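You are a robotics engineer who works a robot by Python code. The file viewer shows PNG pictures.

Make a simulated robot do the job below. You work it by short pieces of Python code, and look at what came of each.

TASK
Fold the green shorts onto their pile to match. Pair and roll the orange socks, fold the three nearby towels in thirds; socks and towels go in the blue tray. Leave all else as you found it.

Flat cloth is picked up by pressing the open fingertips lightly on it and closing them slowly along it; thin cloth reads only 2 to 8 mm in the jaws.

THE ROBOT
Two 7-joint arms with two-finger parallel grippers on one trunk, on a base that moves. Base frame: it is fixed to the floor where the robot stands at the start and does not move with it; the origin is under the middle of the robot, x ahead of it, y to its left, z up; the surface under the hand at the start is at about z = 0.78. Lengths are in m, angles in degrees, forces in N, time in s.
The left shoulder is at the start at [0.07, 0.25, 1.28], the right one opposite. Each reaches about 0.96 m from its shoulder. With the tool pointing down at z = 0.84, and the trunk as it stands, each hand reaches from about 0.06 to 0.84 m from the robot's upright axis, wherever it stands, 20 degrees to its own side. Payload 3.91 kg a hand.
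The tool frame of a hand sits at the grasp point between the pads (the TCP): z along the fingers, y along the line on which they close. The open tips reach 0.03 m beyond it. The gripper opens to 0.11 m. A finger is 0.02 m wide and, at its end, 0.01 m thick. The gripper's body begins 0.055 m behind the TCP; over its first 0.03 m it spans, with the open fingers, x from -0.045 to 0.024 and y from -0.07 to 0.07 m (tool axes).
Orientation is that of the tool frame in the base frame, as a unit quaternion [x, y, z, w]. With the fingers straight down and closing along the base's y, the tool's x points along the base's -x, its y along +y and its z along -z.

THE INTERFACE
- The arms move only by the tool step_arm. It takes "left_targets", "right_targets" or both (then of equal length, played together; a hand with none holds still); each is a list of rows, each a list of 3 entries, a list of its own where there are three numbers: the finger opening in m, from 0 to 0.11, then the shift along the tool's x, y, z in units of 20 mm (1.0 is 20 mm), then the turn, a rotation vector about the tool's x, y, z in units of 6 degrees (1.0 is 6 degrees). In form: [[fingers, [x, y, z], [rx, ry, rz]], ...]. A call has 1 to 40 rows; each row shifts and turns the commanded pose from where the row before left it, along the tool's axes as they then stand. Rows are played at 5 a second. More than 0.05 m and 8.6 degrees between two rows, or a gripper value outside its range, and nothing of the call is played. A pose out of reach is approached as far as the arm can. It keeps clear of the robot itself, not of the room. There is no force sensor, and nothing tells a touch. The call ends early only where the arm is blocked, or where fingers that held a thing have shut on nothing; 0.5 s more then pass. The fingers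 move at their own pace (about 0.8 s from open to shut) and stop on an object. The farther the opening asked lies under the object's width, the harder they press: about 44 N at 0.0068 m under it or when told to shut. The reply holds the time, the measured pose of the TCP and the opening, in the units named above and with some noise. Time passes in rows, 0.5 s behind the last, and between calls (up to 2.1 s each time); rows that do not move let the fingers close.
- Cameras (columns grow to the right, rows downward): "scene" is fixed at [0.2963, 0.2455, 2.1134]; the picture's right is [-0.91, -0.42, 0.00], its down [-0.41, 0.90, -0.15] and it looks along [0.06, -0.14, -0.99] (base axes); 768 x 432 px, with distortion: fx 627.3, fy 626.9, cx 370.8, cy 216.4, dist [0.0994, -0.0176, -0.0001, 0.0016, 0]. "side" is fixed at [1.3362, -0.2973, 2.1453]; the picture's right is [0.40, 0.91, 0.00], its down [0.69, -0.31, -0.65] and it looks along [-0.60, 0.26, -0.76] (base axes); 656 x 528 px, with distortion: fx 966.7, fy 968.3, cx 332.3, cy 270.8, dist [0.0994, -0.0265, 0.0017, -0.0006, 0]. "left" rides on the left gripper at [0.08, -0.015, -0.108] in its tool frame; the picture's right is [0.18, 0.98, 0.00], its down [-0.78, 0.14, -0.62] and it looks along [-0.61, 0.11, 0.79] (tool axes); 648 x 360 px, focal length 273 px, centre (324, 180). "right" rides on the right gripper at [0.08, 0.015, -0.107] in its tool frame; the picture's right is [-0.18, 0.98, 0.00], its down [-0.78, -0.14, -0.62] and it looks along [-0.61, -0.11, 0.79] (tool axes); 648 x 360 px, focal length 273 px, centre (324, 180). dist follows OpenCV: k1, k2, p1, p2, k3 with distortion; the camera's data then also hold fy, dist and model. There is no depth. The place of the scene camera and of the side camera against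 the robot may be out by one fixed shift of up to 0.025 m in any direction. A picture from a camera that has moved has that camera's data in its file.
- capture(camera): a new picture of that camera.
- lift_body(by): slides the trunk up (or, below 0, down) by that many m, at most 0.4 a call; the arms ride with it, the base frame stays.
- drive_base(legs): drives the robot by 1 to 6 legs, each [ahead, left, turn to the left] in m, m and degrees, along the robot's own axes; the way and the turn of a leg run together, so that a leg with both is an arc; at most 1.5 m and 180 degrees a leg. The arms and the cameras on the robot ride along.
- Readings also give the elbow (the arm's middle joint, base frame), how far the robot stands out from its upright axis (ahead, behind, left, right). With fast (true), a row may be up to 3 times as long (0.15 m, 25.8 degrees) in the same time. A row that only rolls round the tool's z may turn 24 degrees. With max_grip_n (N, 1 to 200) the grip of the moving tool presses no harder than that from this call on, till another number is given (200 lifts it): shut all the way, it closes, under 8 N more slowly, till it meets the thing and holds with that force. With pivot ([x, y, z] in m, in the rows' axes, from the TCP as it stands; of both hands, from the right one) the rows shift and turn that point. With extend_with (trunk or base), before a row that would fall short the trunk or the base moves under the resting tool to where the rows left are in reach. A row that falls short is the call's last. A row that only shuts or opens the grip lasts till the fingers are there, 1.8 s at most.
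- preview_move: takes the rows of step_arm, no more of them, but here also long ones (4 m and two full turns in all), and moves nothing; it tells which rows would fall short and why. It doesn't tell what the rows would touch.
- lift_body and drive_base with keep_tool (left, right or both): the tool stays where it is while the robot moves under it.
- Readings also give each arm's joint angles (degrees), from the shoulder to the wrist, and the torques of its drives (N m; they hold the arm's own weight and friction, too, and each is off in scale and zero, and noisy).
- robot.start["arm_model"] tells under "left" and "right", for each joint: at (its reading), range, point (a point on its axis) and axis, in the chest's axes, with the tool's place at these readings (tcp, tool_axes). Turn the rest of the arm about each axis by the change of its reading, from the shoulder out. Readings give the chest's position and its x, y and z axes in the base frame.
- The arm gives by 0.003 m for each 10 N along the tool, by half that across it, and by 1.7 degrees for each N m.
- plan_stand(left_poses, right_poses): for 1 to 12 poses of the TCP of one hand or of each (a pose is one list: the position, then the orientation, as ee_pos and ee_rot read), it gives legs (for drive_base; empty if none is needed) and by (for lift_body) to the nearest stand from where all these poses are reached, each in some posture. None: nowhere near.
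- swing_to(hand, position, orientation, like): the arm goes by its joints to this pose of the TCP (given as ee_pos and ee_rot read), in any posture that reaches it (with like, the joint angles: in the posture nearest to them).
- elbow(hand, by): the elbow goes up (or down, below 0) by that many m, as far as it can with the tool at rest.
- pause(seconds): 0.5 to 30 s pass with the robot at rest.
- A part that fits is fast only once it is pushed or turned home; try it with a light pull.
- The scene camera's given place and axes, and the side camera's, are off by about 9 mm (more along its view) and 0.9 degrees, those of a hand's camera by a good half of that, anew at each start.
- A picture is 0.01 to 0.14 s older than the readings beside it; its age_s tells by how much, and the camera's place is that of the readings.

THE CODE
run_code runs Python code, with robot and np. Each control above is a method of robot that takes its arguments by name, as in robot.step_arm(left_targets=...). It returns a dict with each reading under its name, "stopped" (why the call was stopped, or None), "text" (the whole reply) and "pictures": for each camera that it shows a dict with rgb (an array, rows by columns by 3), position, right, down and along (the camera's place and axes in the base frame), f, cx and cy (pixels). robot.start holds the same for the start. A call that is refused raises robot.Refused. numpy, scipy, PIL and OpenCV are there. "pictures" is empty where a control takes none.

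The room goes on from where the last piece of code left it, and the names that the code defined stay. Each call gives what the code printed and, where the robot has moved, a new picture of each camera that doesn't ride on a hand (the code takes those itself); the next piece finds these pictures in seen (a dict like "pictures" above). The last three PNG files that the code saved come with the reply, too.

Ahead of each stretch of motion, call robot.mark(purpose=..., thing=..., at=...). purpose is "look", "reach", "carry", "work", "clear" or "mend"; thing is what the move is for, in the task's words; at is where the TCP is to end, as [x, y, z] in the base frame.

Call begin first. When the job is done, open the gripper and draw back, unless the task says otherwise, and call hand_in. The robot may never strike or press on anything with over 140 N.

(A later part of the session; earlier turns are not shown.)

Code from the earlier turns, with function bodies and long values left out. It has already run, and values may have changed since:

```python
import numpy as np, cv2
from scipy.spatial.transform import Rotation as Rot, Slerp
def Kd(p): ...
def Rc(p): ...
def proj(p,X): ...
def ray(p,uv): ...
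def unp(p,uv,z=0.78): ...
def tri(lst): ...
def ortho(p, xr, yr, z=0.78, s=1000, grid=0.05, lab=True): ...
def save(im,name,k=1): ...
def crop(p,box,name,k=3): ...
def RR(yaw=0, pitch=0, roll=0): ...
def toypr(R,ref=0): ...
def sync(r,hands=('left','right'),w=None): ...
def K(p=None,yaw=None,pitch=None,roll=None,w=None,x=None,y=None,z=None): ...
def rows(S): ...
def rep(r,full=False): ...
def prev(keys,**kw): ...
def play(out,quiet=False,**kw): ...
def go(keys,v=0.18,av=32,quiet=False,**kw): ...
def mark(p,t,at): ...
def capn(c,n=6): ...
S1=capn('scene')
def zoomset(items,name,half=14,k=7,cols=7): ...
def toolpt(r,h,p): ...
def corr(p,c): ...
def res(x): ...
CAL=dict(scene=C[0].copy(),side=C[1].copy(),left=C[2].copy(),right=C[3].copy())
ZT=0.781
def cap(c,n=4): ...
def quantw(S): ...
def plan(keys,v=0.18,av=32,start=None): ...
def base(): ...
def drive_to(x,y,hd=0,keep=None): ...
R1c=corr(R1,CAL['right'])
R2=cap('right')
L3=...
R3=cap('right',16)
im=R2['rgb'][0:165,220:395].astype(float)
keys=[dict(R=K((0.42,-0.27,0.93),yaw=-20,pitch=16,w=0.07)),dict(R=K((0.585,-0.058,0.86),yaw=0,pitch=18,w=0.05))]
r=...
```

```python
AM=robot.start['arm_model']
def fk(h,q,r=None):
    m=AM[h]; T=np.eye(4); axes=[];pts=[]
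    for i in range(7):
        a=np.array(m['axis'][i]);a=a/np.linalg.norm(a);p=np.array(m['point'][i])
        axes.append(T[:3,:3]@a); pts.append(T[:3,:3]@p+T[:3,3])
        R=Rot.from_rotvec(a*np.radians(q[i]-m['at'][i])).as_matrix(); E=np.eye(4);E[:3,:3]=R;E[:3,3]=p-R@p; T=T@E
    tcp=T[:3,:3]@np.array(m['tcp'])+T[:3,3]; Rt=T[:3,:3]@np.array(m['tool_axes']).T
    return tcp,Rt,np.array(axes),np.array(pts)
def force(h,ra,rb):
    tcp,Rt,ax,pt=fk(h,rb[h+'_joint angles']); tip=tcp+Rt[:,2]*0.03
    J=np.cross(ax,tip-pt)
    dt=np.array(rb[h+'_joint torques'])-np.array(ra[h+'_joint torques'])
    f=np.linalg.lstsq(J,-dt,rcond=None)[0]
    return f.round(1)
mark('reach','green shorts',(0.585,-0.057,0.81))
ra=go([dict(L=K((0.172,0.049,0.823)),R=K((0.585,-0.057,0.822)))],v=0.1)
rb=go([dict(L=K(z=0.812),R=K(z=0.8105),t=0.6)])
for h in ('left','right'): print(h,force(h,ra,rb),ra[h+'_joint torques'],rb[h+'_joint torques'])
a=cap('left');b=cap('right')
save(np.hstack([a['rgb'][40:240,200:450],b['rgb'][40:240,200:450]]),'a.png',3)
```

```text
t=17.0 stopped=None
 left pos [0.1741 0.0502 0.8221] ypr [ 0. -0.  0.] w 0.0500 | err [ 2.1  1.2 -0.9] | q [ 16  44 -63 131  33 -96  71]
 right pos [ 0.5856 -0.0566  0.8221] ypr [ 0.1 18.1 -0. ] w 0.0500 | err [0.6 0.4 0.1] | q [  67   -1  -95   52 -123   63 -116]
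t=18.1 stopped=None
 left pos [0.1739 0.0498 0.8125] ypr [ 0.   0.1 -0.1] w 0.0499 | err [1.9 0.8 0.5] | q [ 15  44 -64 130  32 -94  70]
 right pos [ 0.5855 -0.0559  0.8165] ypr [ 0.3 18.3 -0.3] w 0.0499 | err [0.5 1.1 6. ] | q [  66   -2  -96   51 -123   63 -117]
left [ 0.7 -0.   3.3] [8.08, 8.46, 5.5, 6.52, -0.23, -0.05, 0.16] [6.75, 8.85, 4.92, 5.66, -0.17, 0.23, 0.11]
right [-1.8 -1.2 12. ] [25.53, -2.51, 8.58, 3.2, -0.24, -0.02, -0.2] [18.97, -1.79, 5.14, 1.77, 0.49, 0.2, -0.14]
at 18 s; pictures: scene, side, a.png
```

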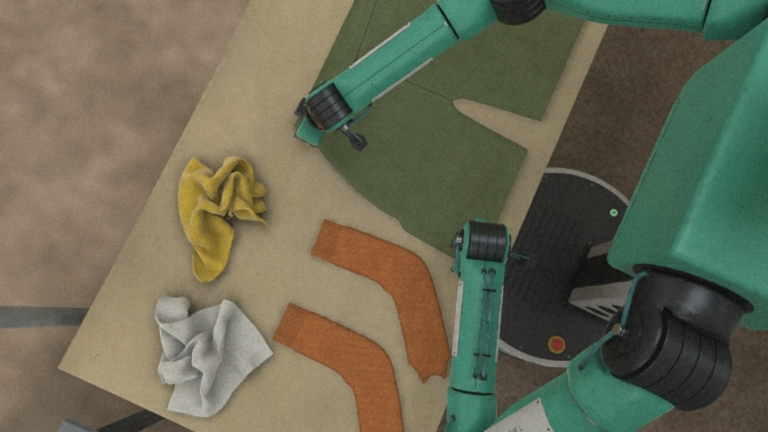

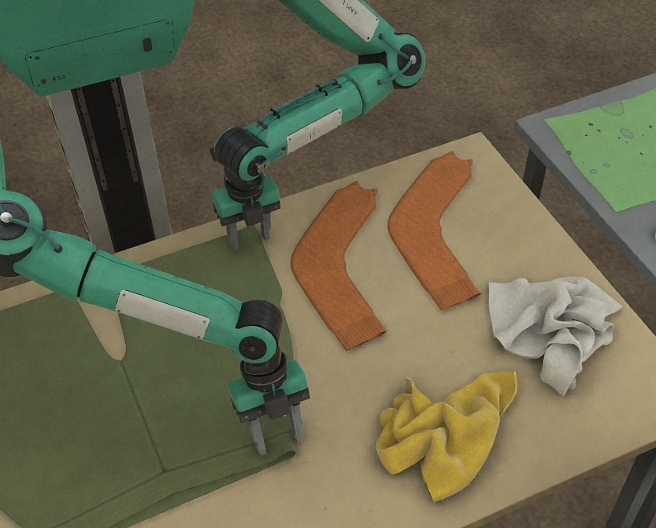

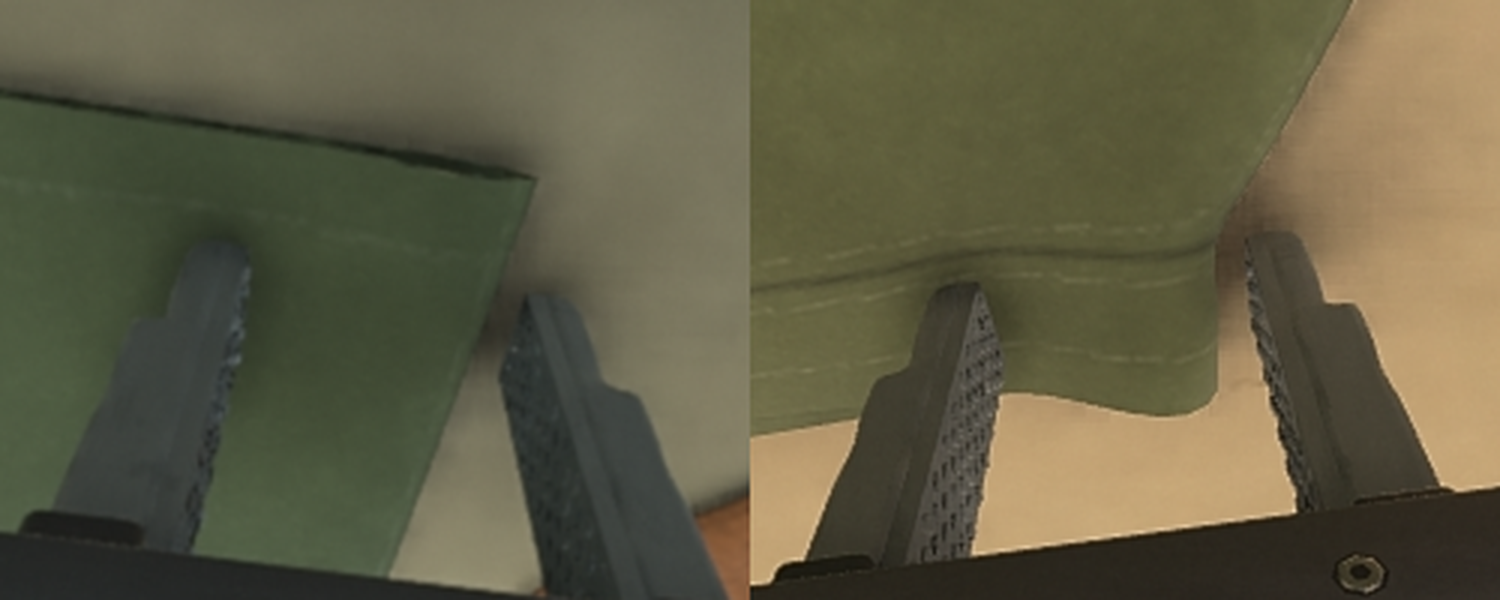

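```python
mark('reach','green shorts',(0.585,-0.073,0.813))
r=go([dict(L=K(z=0.8105),R=K(z=0.8135),t=0.2),dict(L=K(y=0.033,w=0),R=K(y=-0.073,w=0),t=1.6),dict(L=K(),t=0.4)])
a=cap('left');b=cap('right')
save(np.hstack([a['rgb'][40:240,200:450],b['rgb'][40:240,200:450]]),'a.png',3)
```

```text
t=20.4 stopped=None
 left pos [0.1739 0.0349 0.8127] ypr [-0.2 -0.   0. ] w 0.0033 | err [1.9 1.9 2.2] | q [ 16  41 -64 129  31 -96  71]
 right pos [ 0.585  -0.0706  0.8167] ypr [ 0.4 18.1 -0.1] w 0.0074 | err [0.  2.4 3.2] | q [  67    1  -96   54 -123   63 -117]
at 20 s; pictures: scene, side, a.png
```

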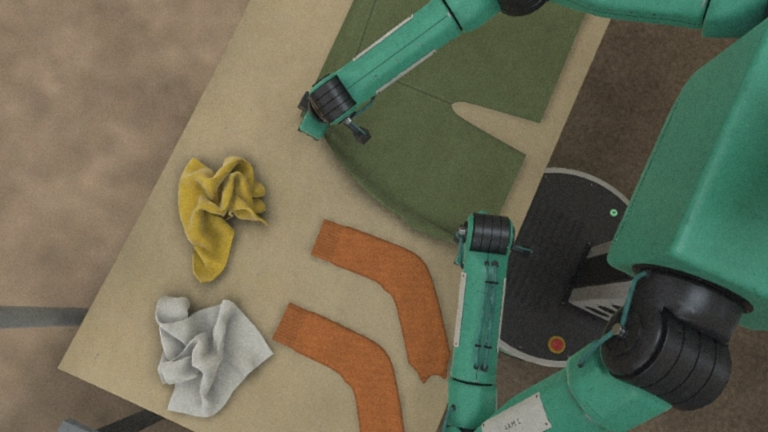

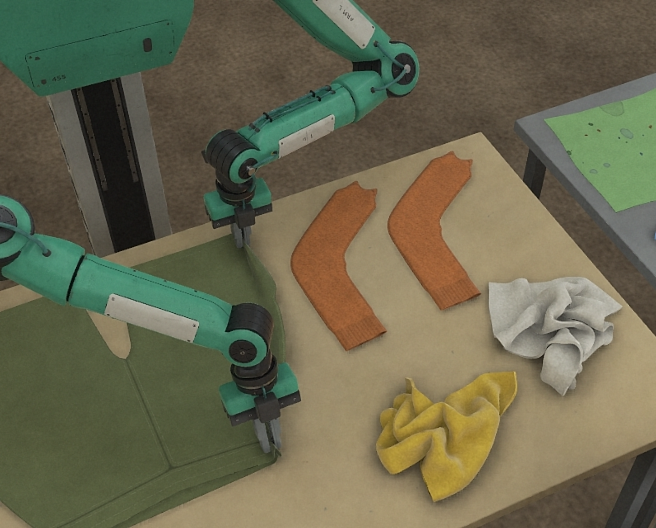

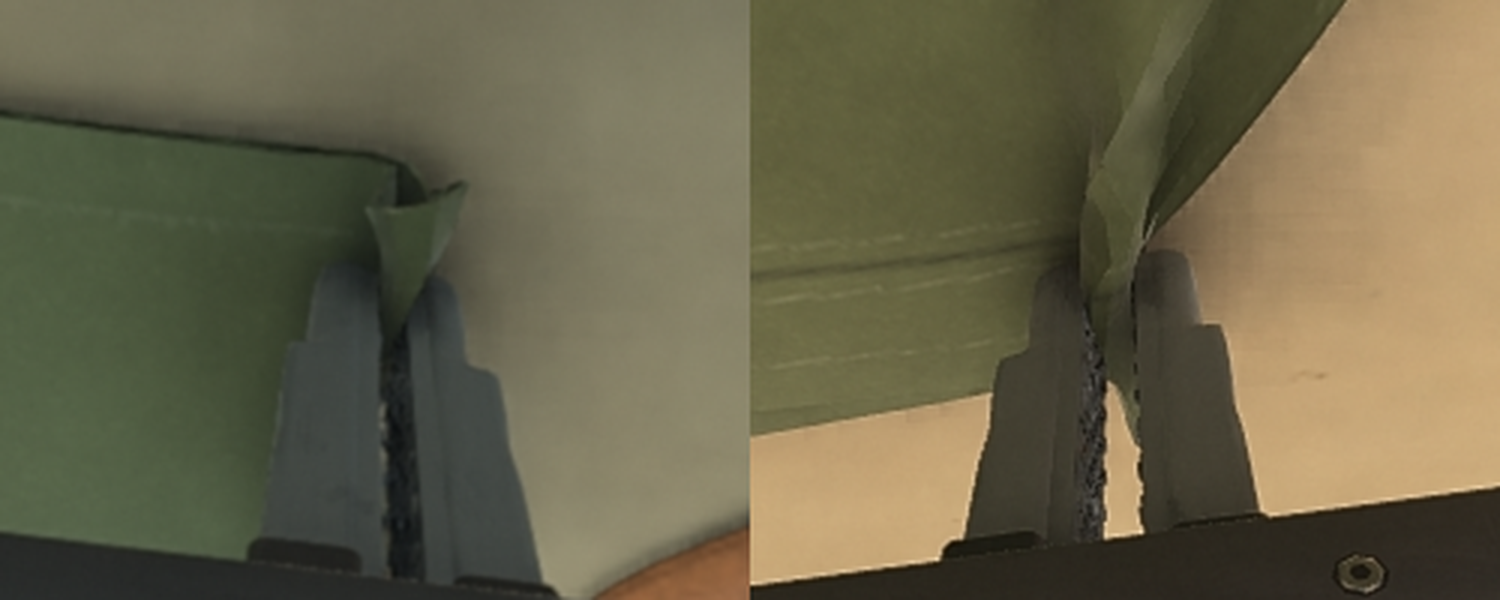

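```python
def tops(xr=(0.05,0.85),yr=(-0.65,0.65),s=1000,z=None,grid=0.05):
    global S,D
    S=cap('scene');D=cap('side'); z=z or ZT+.005
    save(ortho(S,xr,yr,z=z,s=s,grid=grid),'o1.png'); save(ortho(D,xr,yr,z=z,s=s,grid=grid),'o2.png')
tops((0.08,0.7),(-0.62,0.15),s=1500)
```

```text
at 20 s; pictures: o1.png, o2.png
```

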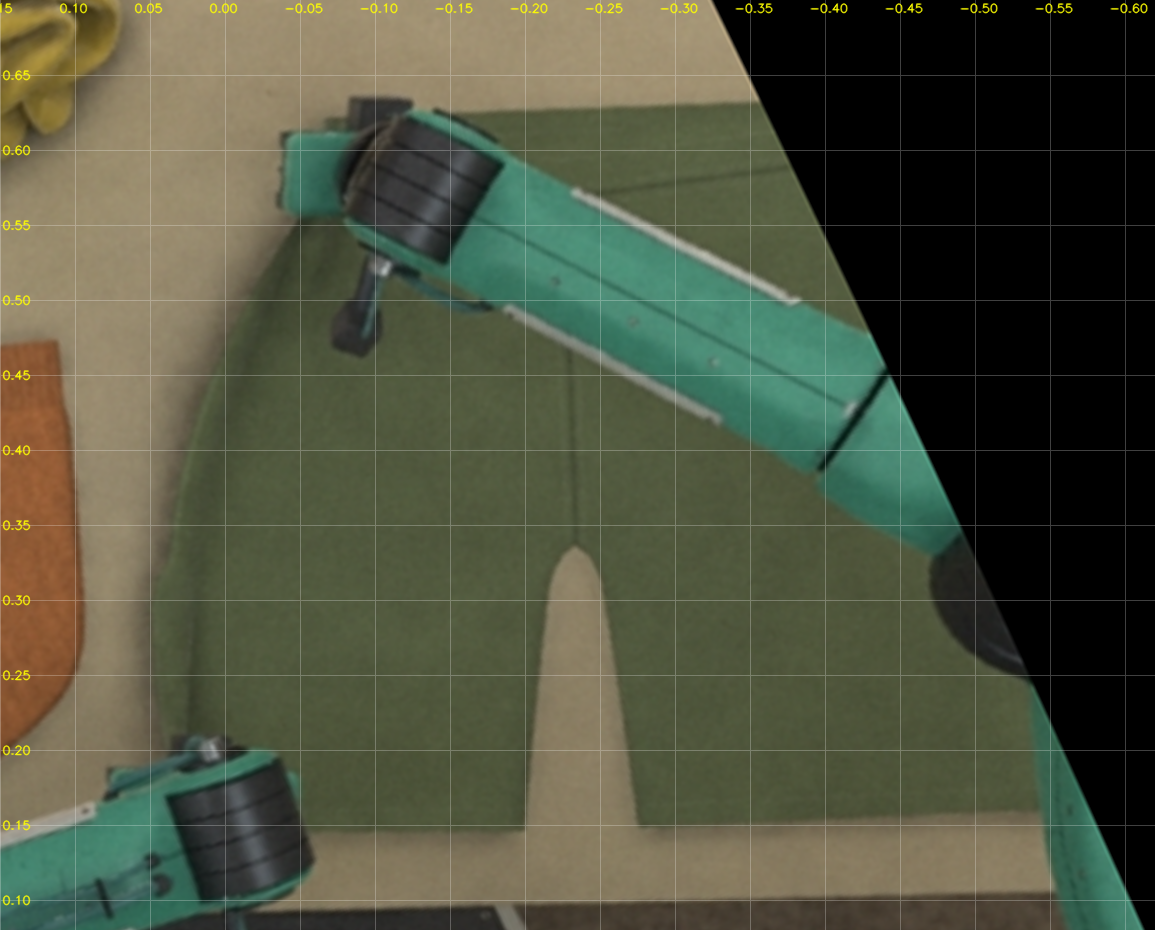

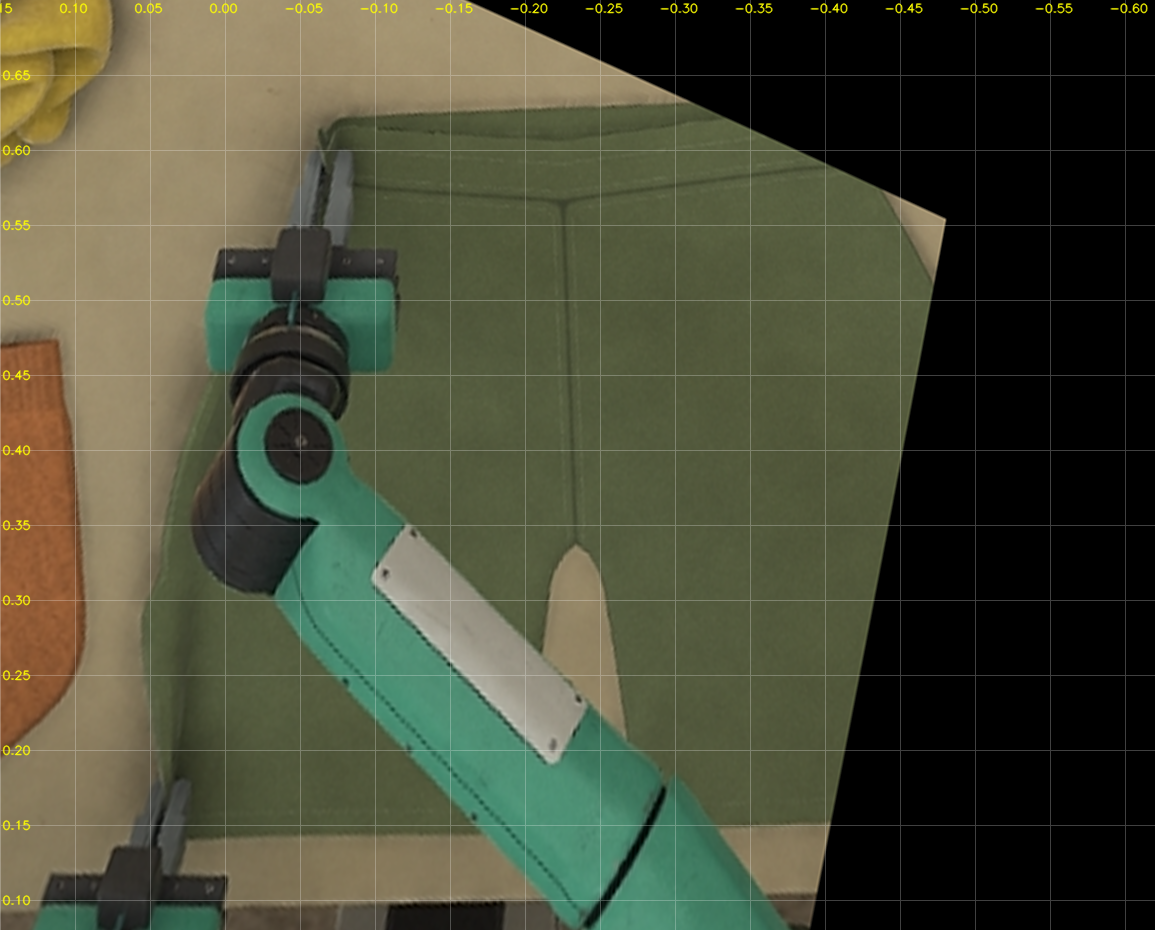

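```python
keys=[dict(L=K((0.174,0.0,0.90)),R=K((0.585,-0.084,0.862))),dict(L=K((0.180,-0.125,1.02)),R=K((0.586,-0.118,0.92)))]
r=prev(keys,v=0.13)
mark('work','green shorts',(0.18,-0.345,1.02))
r=go(keys,v=0.13)
a=cap('side'); save(a['rgb'],'a.png',1.5)
if r['left_width']>0.0015 and r['right_width']>0.002:
    r=drive_to(base()[0]+0.005,base()[1]-0.22)
```

```text
rows 11 step 1 every row is in reach
t=23.7 stopped=None
 left pos [ 0.181  -0.1246  1.0189] ypr [-0.1 -0.   0. ] w 0.0033 | err [ 1.   0.4 -1.1] | q [  66   14  -85  132   72 -105  114]
 right pos [ 0.5868 -0.118   0.9201] ypr [ 0.3 17.9 -0.3] w 0.0071 | err [0.8 0.  0.1] | q [  75   11  -93   71 -119   72 -115]
base [-0.1142, -0.3398, 0.2] chest [-0.1102, -0.3423, 1.2801] out [0.73, 0.29, 0.4, 0.38]
t=26.3 stopped=None
 left pos [ 0.1858 -0.3472  1.0188] ypr [-0.1 -0.   0. ] w 0.0033 | err [0. 0. 0.] | q [  66   14  -85  132   72 -105  114]
 right pos [ 0.5918 -0.3404  0.9202] ypr [ 0.3 17.9 -0.3] w 0.0071 | err [0. 0. 0.] | q [  75   11  -93   71 -119   72 -115]
at 26 s; pictures: scene, side, a.png
```

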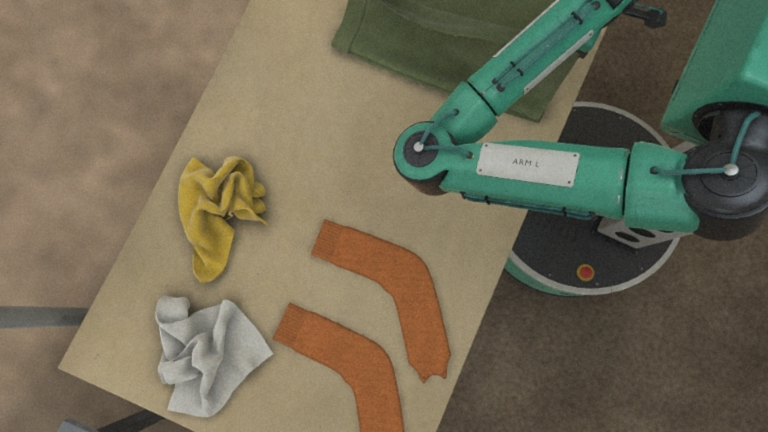

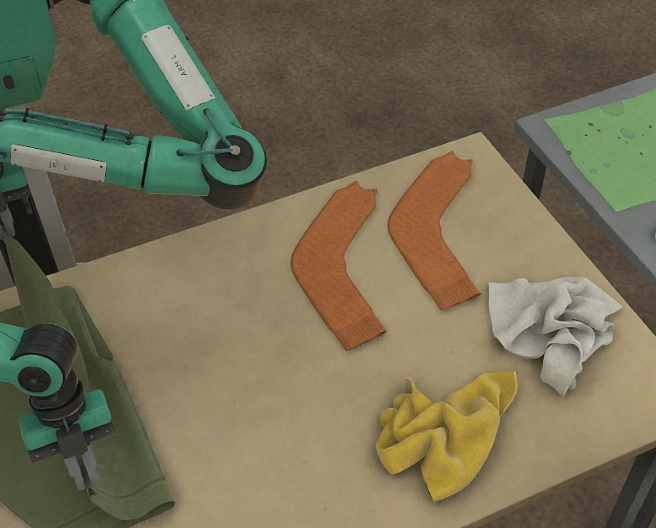

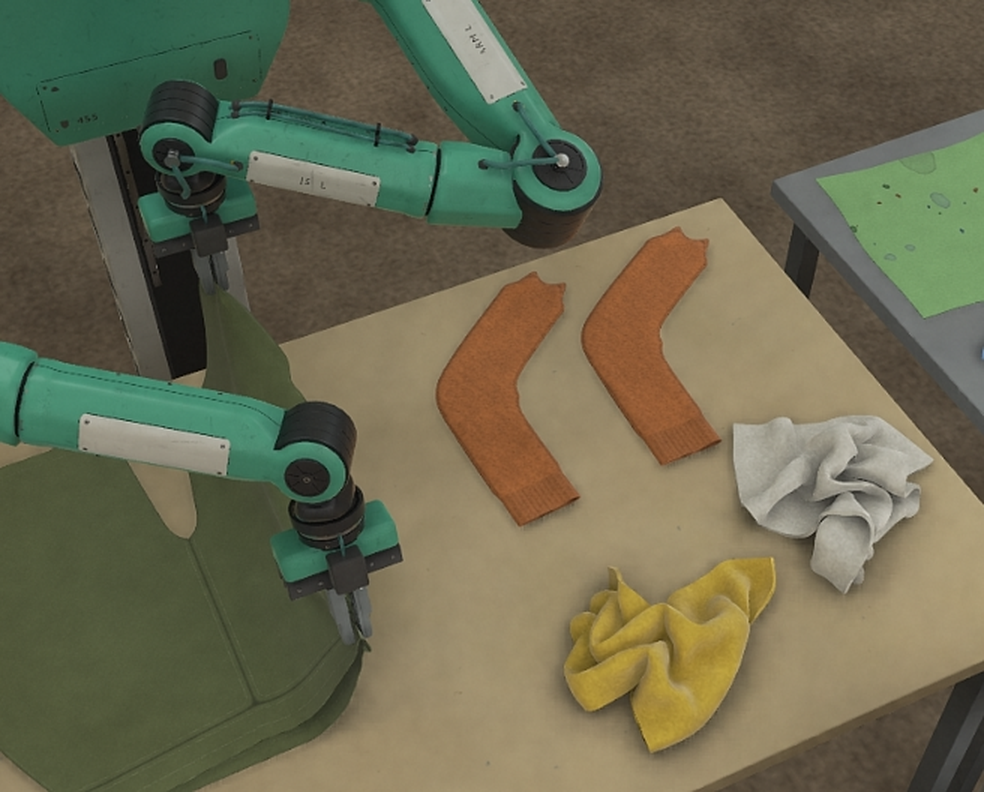

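```python
a=cap('left');b=cap('right')
save(np.vstack([a['rgb'],b['rgb']]),'a.png',1.8)
S=cap('scene');D=cap('side')
save(np.hstack([ortho(S,(0.08,0.7),(-0.62,-0.1),z=ZT+.005,s=1300),ortho(D,(0.08,0.7),(-0.62,-0.1),z=ZT+.005,s=1300)]),'o1.png')
save(np.hstack([ortho(a,(0.08,0.7),(-0.62,-0.1),z=ZT+.005,s=1300),ortho(b,(0.08,0.7),(-0.62,-0.1),z=ZT+.005,s=1300)]),'o2.png')
```

```text
at 27 s; pictures: a.png, o1.png, o2.png
```

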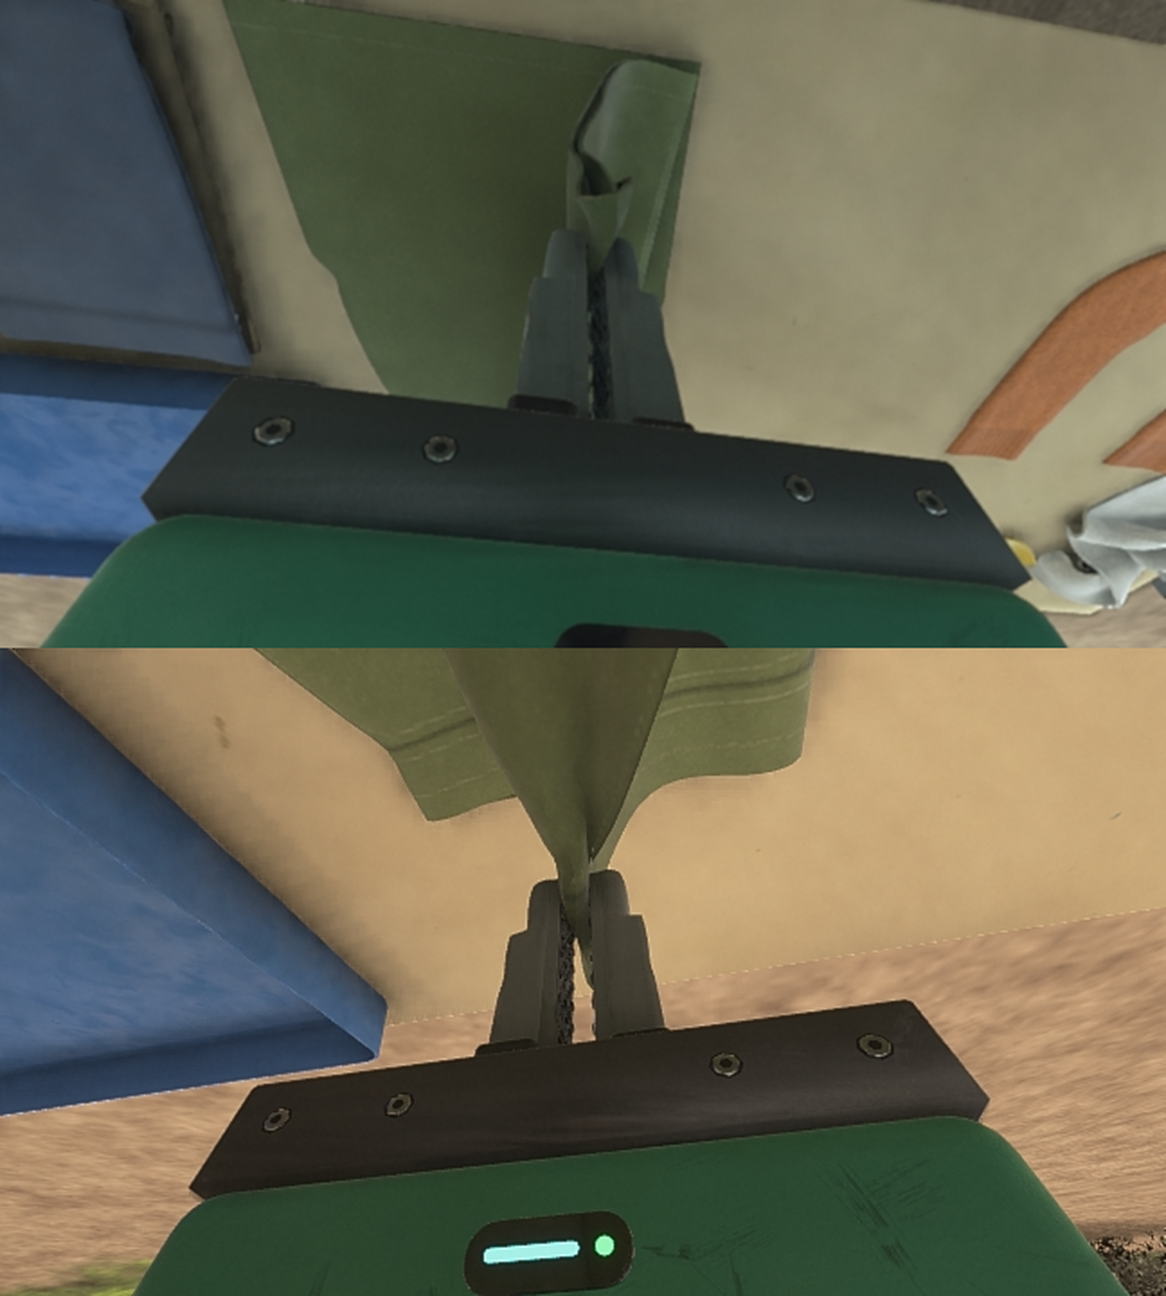

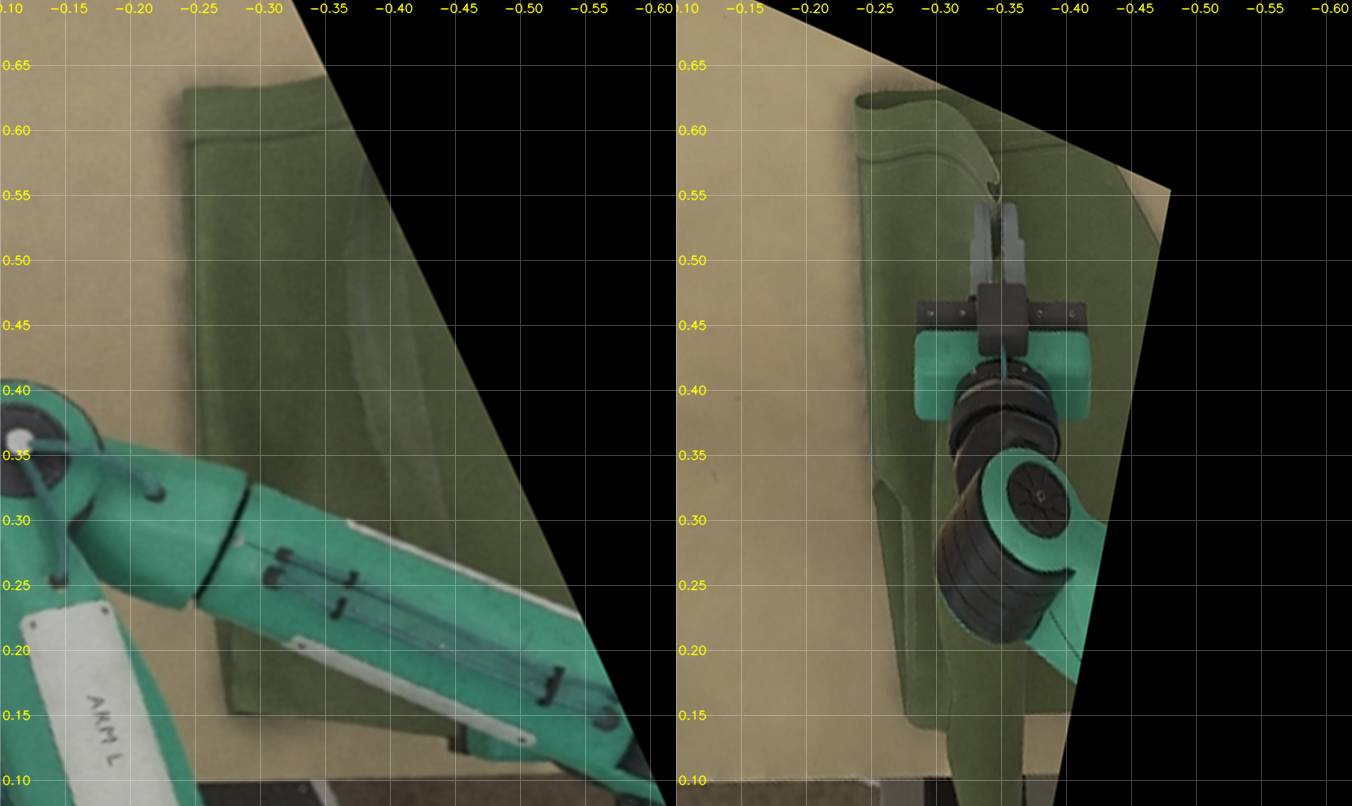

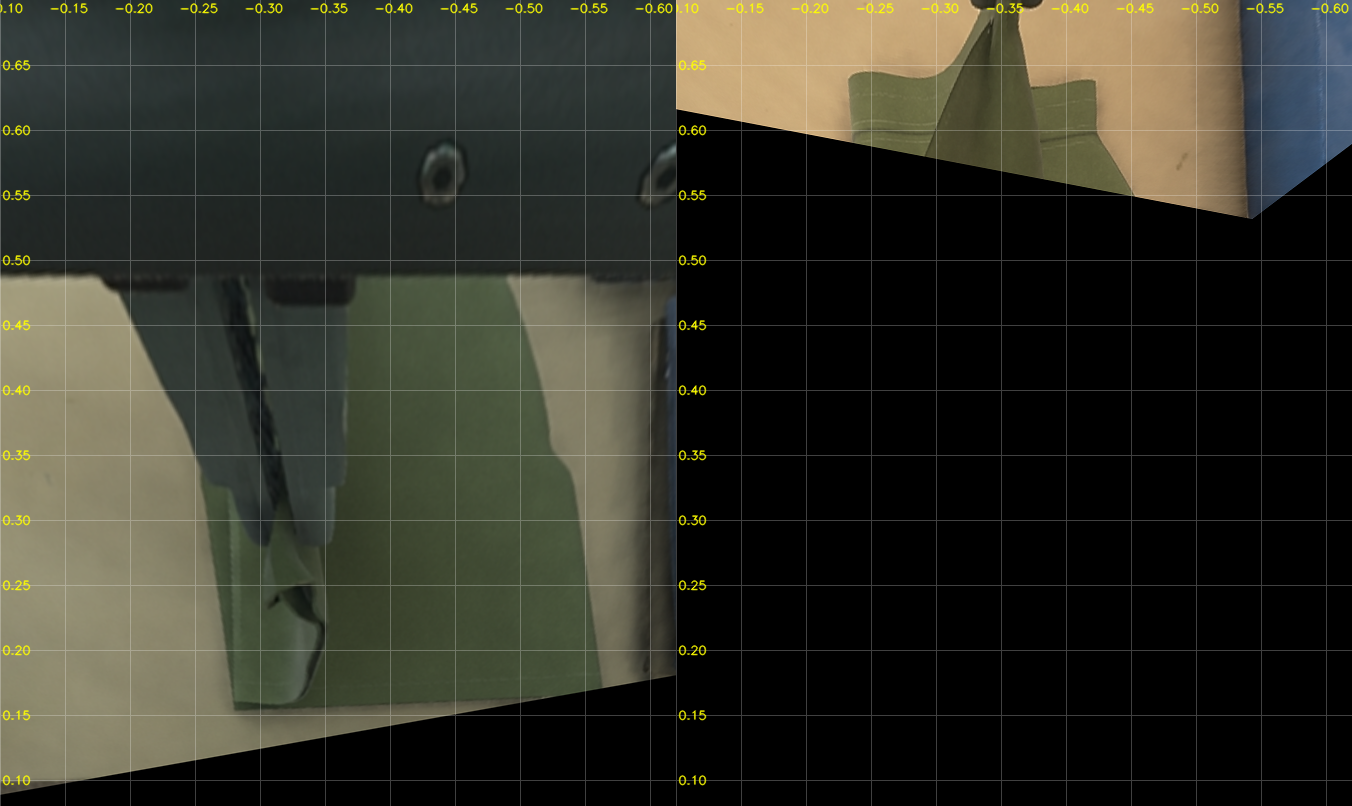

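```python
keys=[dict(L=K((0.192,-0.46,0.915),roll=15),R=K((0.594,-0.37,0.872),roll=18)),dict(L=K((0.195,-0.535,0.826),roll=28),R=K((0.595,-0.396,0.828),roll=30,pitch=16))]
r=prev(keys,v=0.13)
if 'every row' in r['text']:
    mark('work','green shorts',(0.195,-0.535,0.826))
    r=go(keys,v=0.13); rep(r,True)
    a=cap('left');b=cap('right')
    save(np.vstack([a['rgb'],b['rgb']]),'a.png',1.8)
```

```text
rows 11 step 1 left hand would fall short: row 10, 11 (row 10: the arm would meet the robot's body; short by 0.012 m and 1.0 degrees; no clear posture reaches the last pose from here; it does with the base -0.071 m ahead and -0.071 to the left; it does with the tool turned by [-15.0, 0.0, 0.0] degrees about the base axes; with extend_with the robot looks for a place from which the rows are in reach)
at 27 s; pictures: scene, side
```

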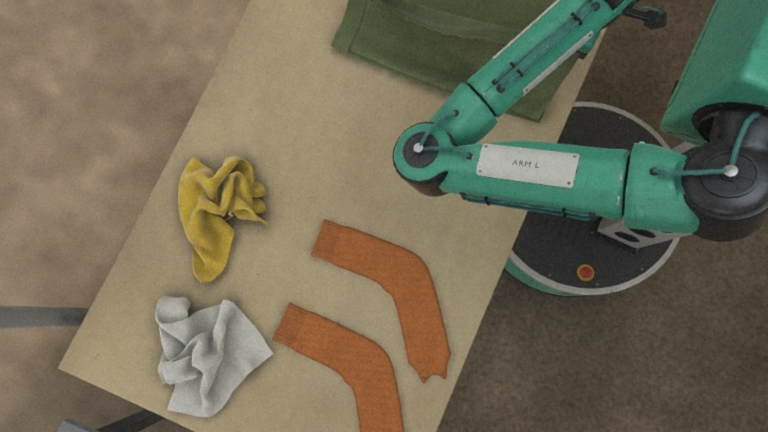

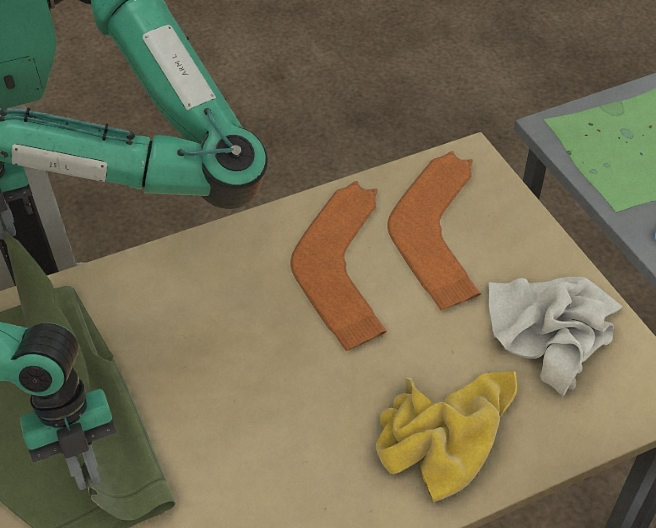

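```python
for rl,pt in ((20,-10),(15,-5),(12,0)):
    keys=[dict(L=K((0.194,-0.46,0.915),roll=rl/2,pitch=pt/2),R=K((0.594,-0.37,0.872),roll=18)),dict(L=K((0.195-0.03*np.sin(np.radians(pt)),-0.52-0.03*np.sin(np.radians(rl)),0.826),roll=rl,pitch=pt),R=K((0.595,-0.396,0.828),roll=30,pitch=16))]
    r=prev(keys,v=0.13)
    if 'every row' in r['text']:
        mark('work','green shorts',(0.195,-0.53,0.826))
        r=go(keys,v=0.13); rep(r,True)
        a=cap('left');b=cap('right')
        save(np.vstack([a['rgb'],b['rgb']]),'a.png',1.8)
        break
```

```text
rows 11 step 1 every row is in reach
t=30.1 stopped=None
 left pos [ 0.2007 -0.5299  0.8261] ypr [ -0.  -10.   19.6] w 0.0033 | err [0.5 0.4 0.1] | q [  59  -18 -105   75   75  -97   98]
 right pos [ 0.5953 -0.3955  0.8282] ypr [ 0.1 16.1 30.1] w 0.0073 | err [0.3 0.5 0.2] | q [  60   23  -82   66  -99   44 -148]
t=30.1 stopped=None
 left pos [ 0.2007 -0.5299  0.8261] ypr [ -0.  -10.   19.6] w 0.0033 | err [0.5 0.4 0.1] | q [  59  -18 -105   75   75  -97   98] elbow [0.2719, -0.234, 1.084] tq [15.68, -9.03, 9.9, 3.51, 0.04, -0.32, 0.12]
 right pos [ 0.5953 -0.3955  0.8282] ypr [ 0.1 16.1 30.1] w 0.0073 | err [0.3 0.5 0.2] | q [  60   23  -82   66  -99   44 -148] elbow [0.2809, -0.7281, 1.0929] tq [23.86, 1.4, 9.8, 4.7, 0.21, -0.32, -0.13]
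at 30 s; pictures: scene, side, a.png
```

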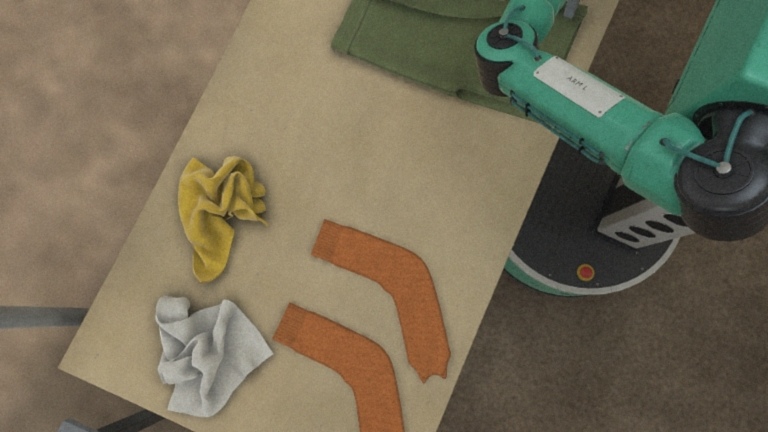

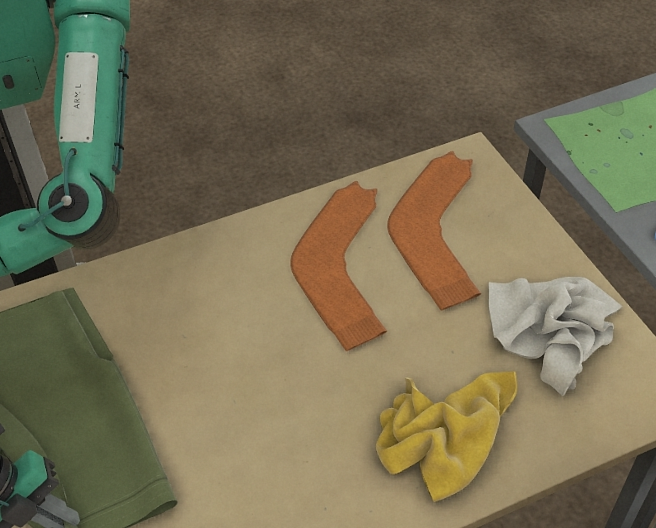

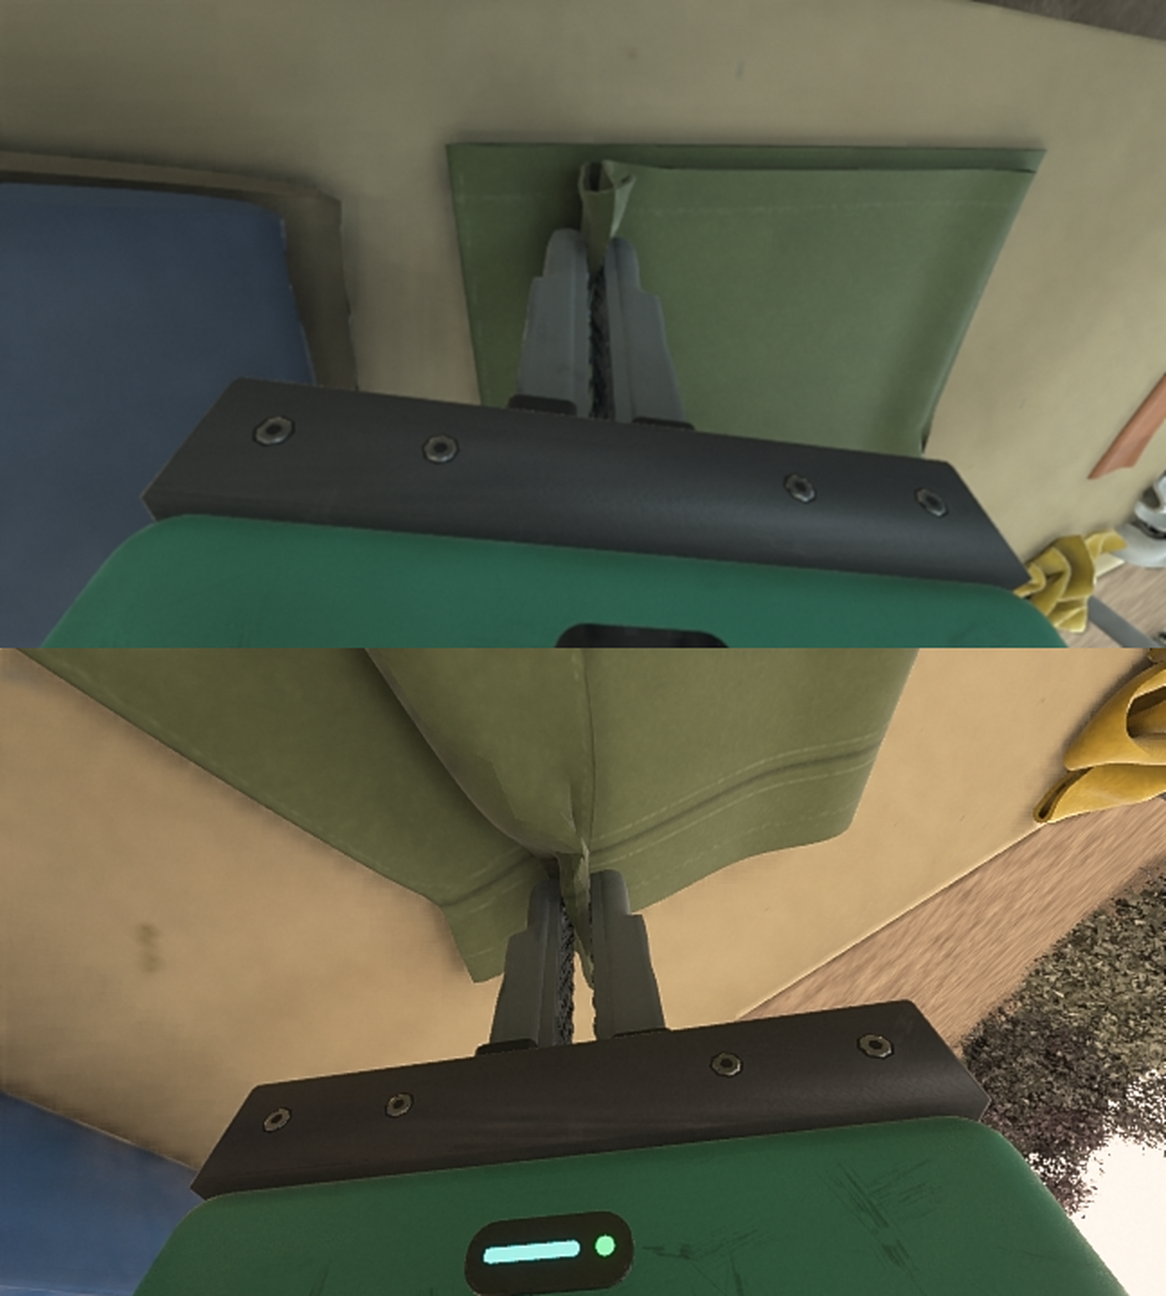

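```python
S=cap('scene');D=cap('side')
save(np.hstack([ortho(S,(0.08,0.7),(-0.62,-0.1),z=ZT+.012,s=1300),ortho(D,(0.08,0.7),(-0.62,-0.1),z=ZT+.012,s=1300)]),'o1.png')
crop(D,(0,260,220,528),'b.png',4)
```

```text
at 30 s; pictures: o1.png, b.png
```

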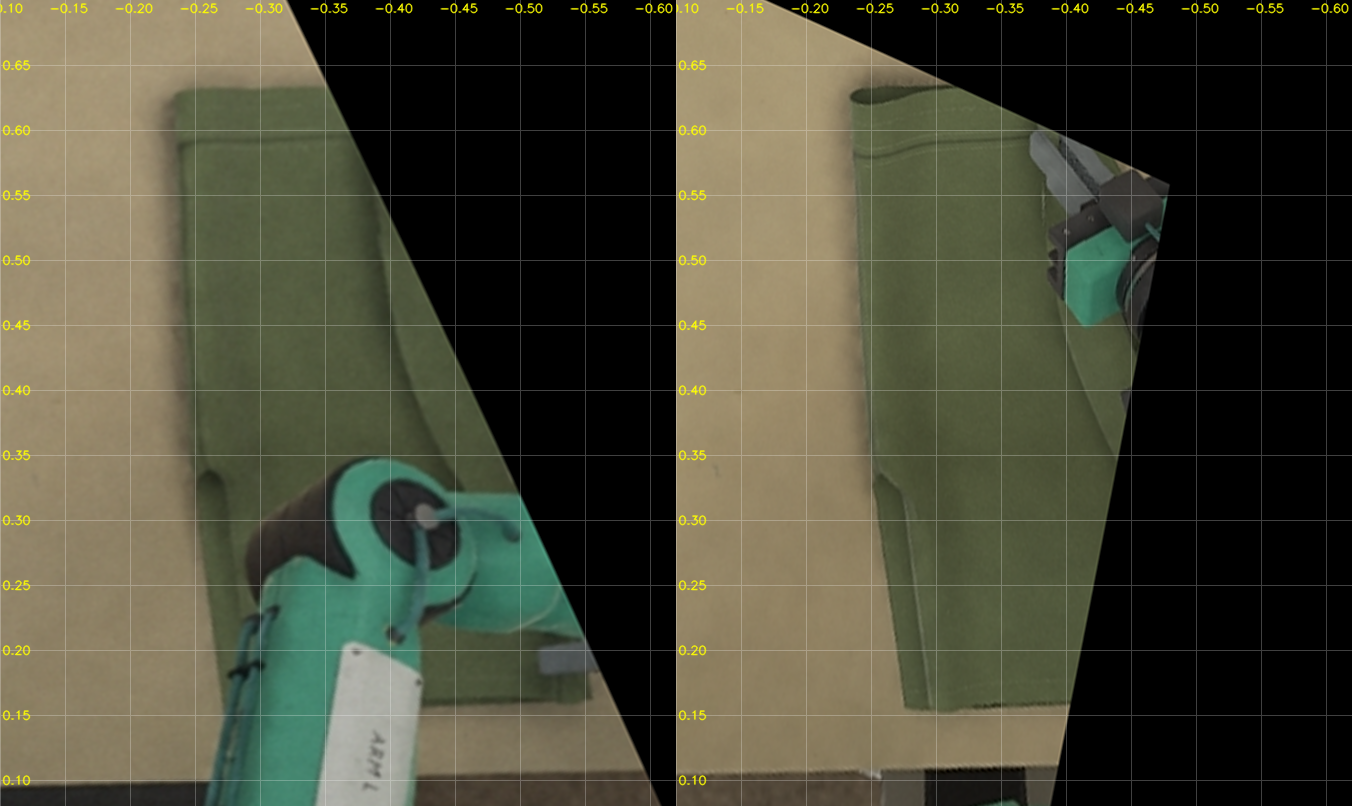

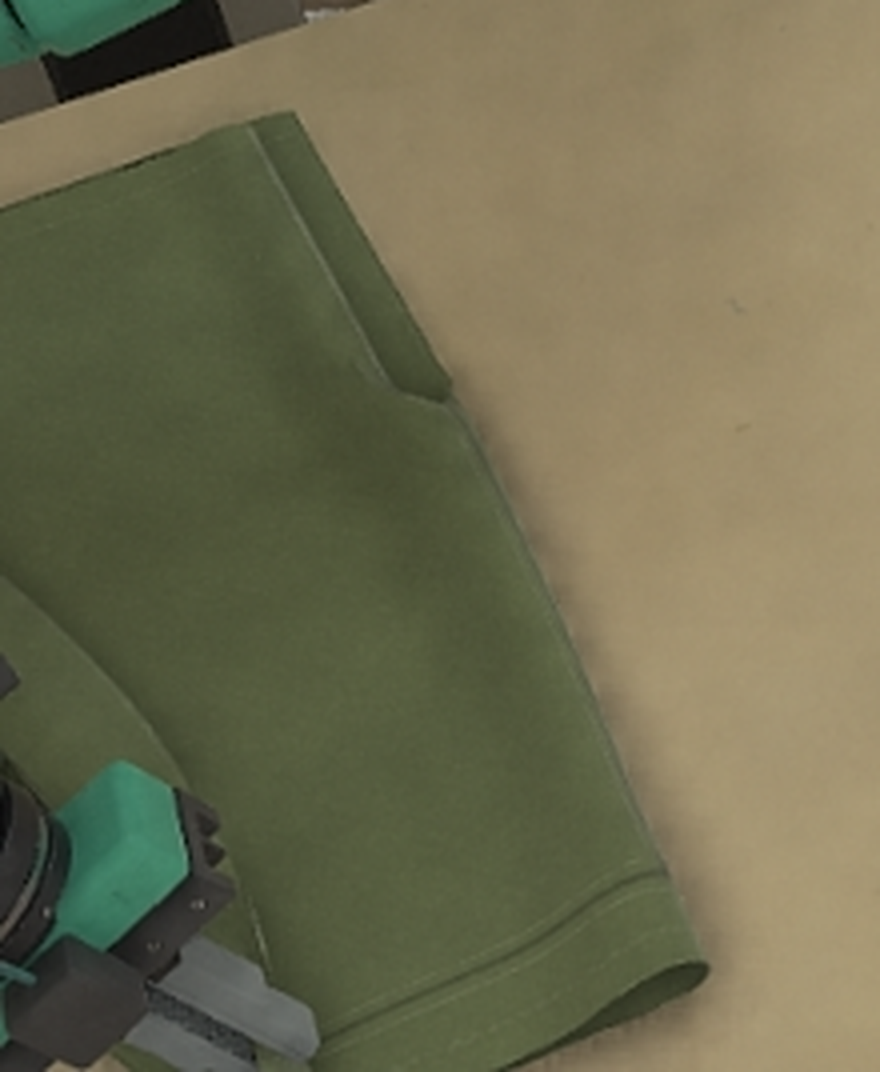

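```python
keys=[dict(L=K(w=0.03),R=K(w=0.035),t=0.6),dict(L=K((0.205,-0.545,0.875),roll=10,pitch=-10,w=0.045),R=K((0.59,-0.43,0.875),roll=20,w=0.05)),dict(L=K((0.25,-0.47,0.96),roll=0,pitch=-10),R=K((0.56,-0.44,0.95),roll=0,pitch=0,yaw=20))]
r=prev(keys,v=0.13)
if 'every row' in r['text']:
    mark('clear','green shorts',(0.25,-0.47,0.96))
    r=go(keys,v=0.13)
    a=cap('left');b=cap('right')
    save(np.vstack([a['rgb'],b['rgb']]),'a.png',1.8)
```

```text
rows 11 step 1 every row is in reach
t=33.7 stopped=None
 left pos [ 0.2507 -0.4687  0.9598] ypr [  0.  -10.1   0.3] w 0.0446 | err [ 0.7  1.3 -0.2] | q [ 67   1 -90 102  78 -93 100]
 right pos [ 0.5597 -0.4388  0.9501] ypr [19.9  0.1 -0. ] w 0.0497 | err [-0.3  1.2  0.1] | q [  78   22  -92   76  -99   81 -146]
at 34 s; pictures: scene, side, a.png
```

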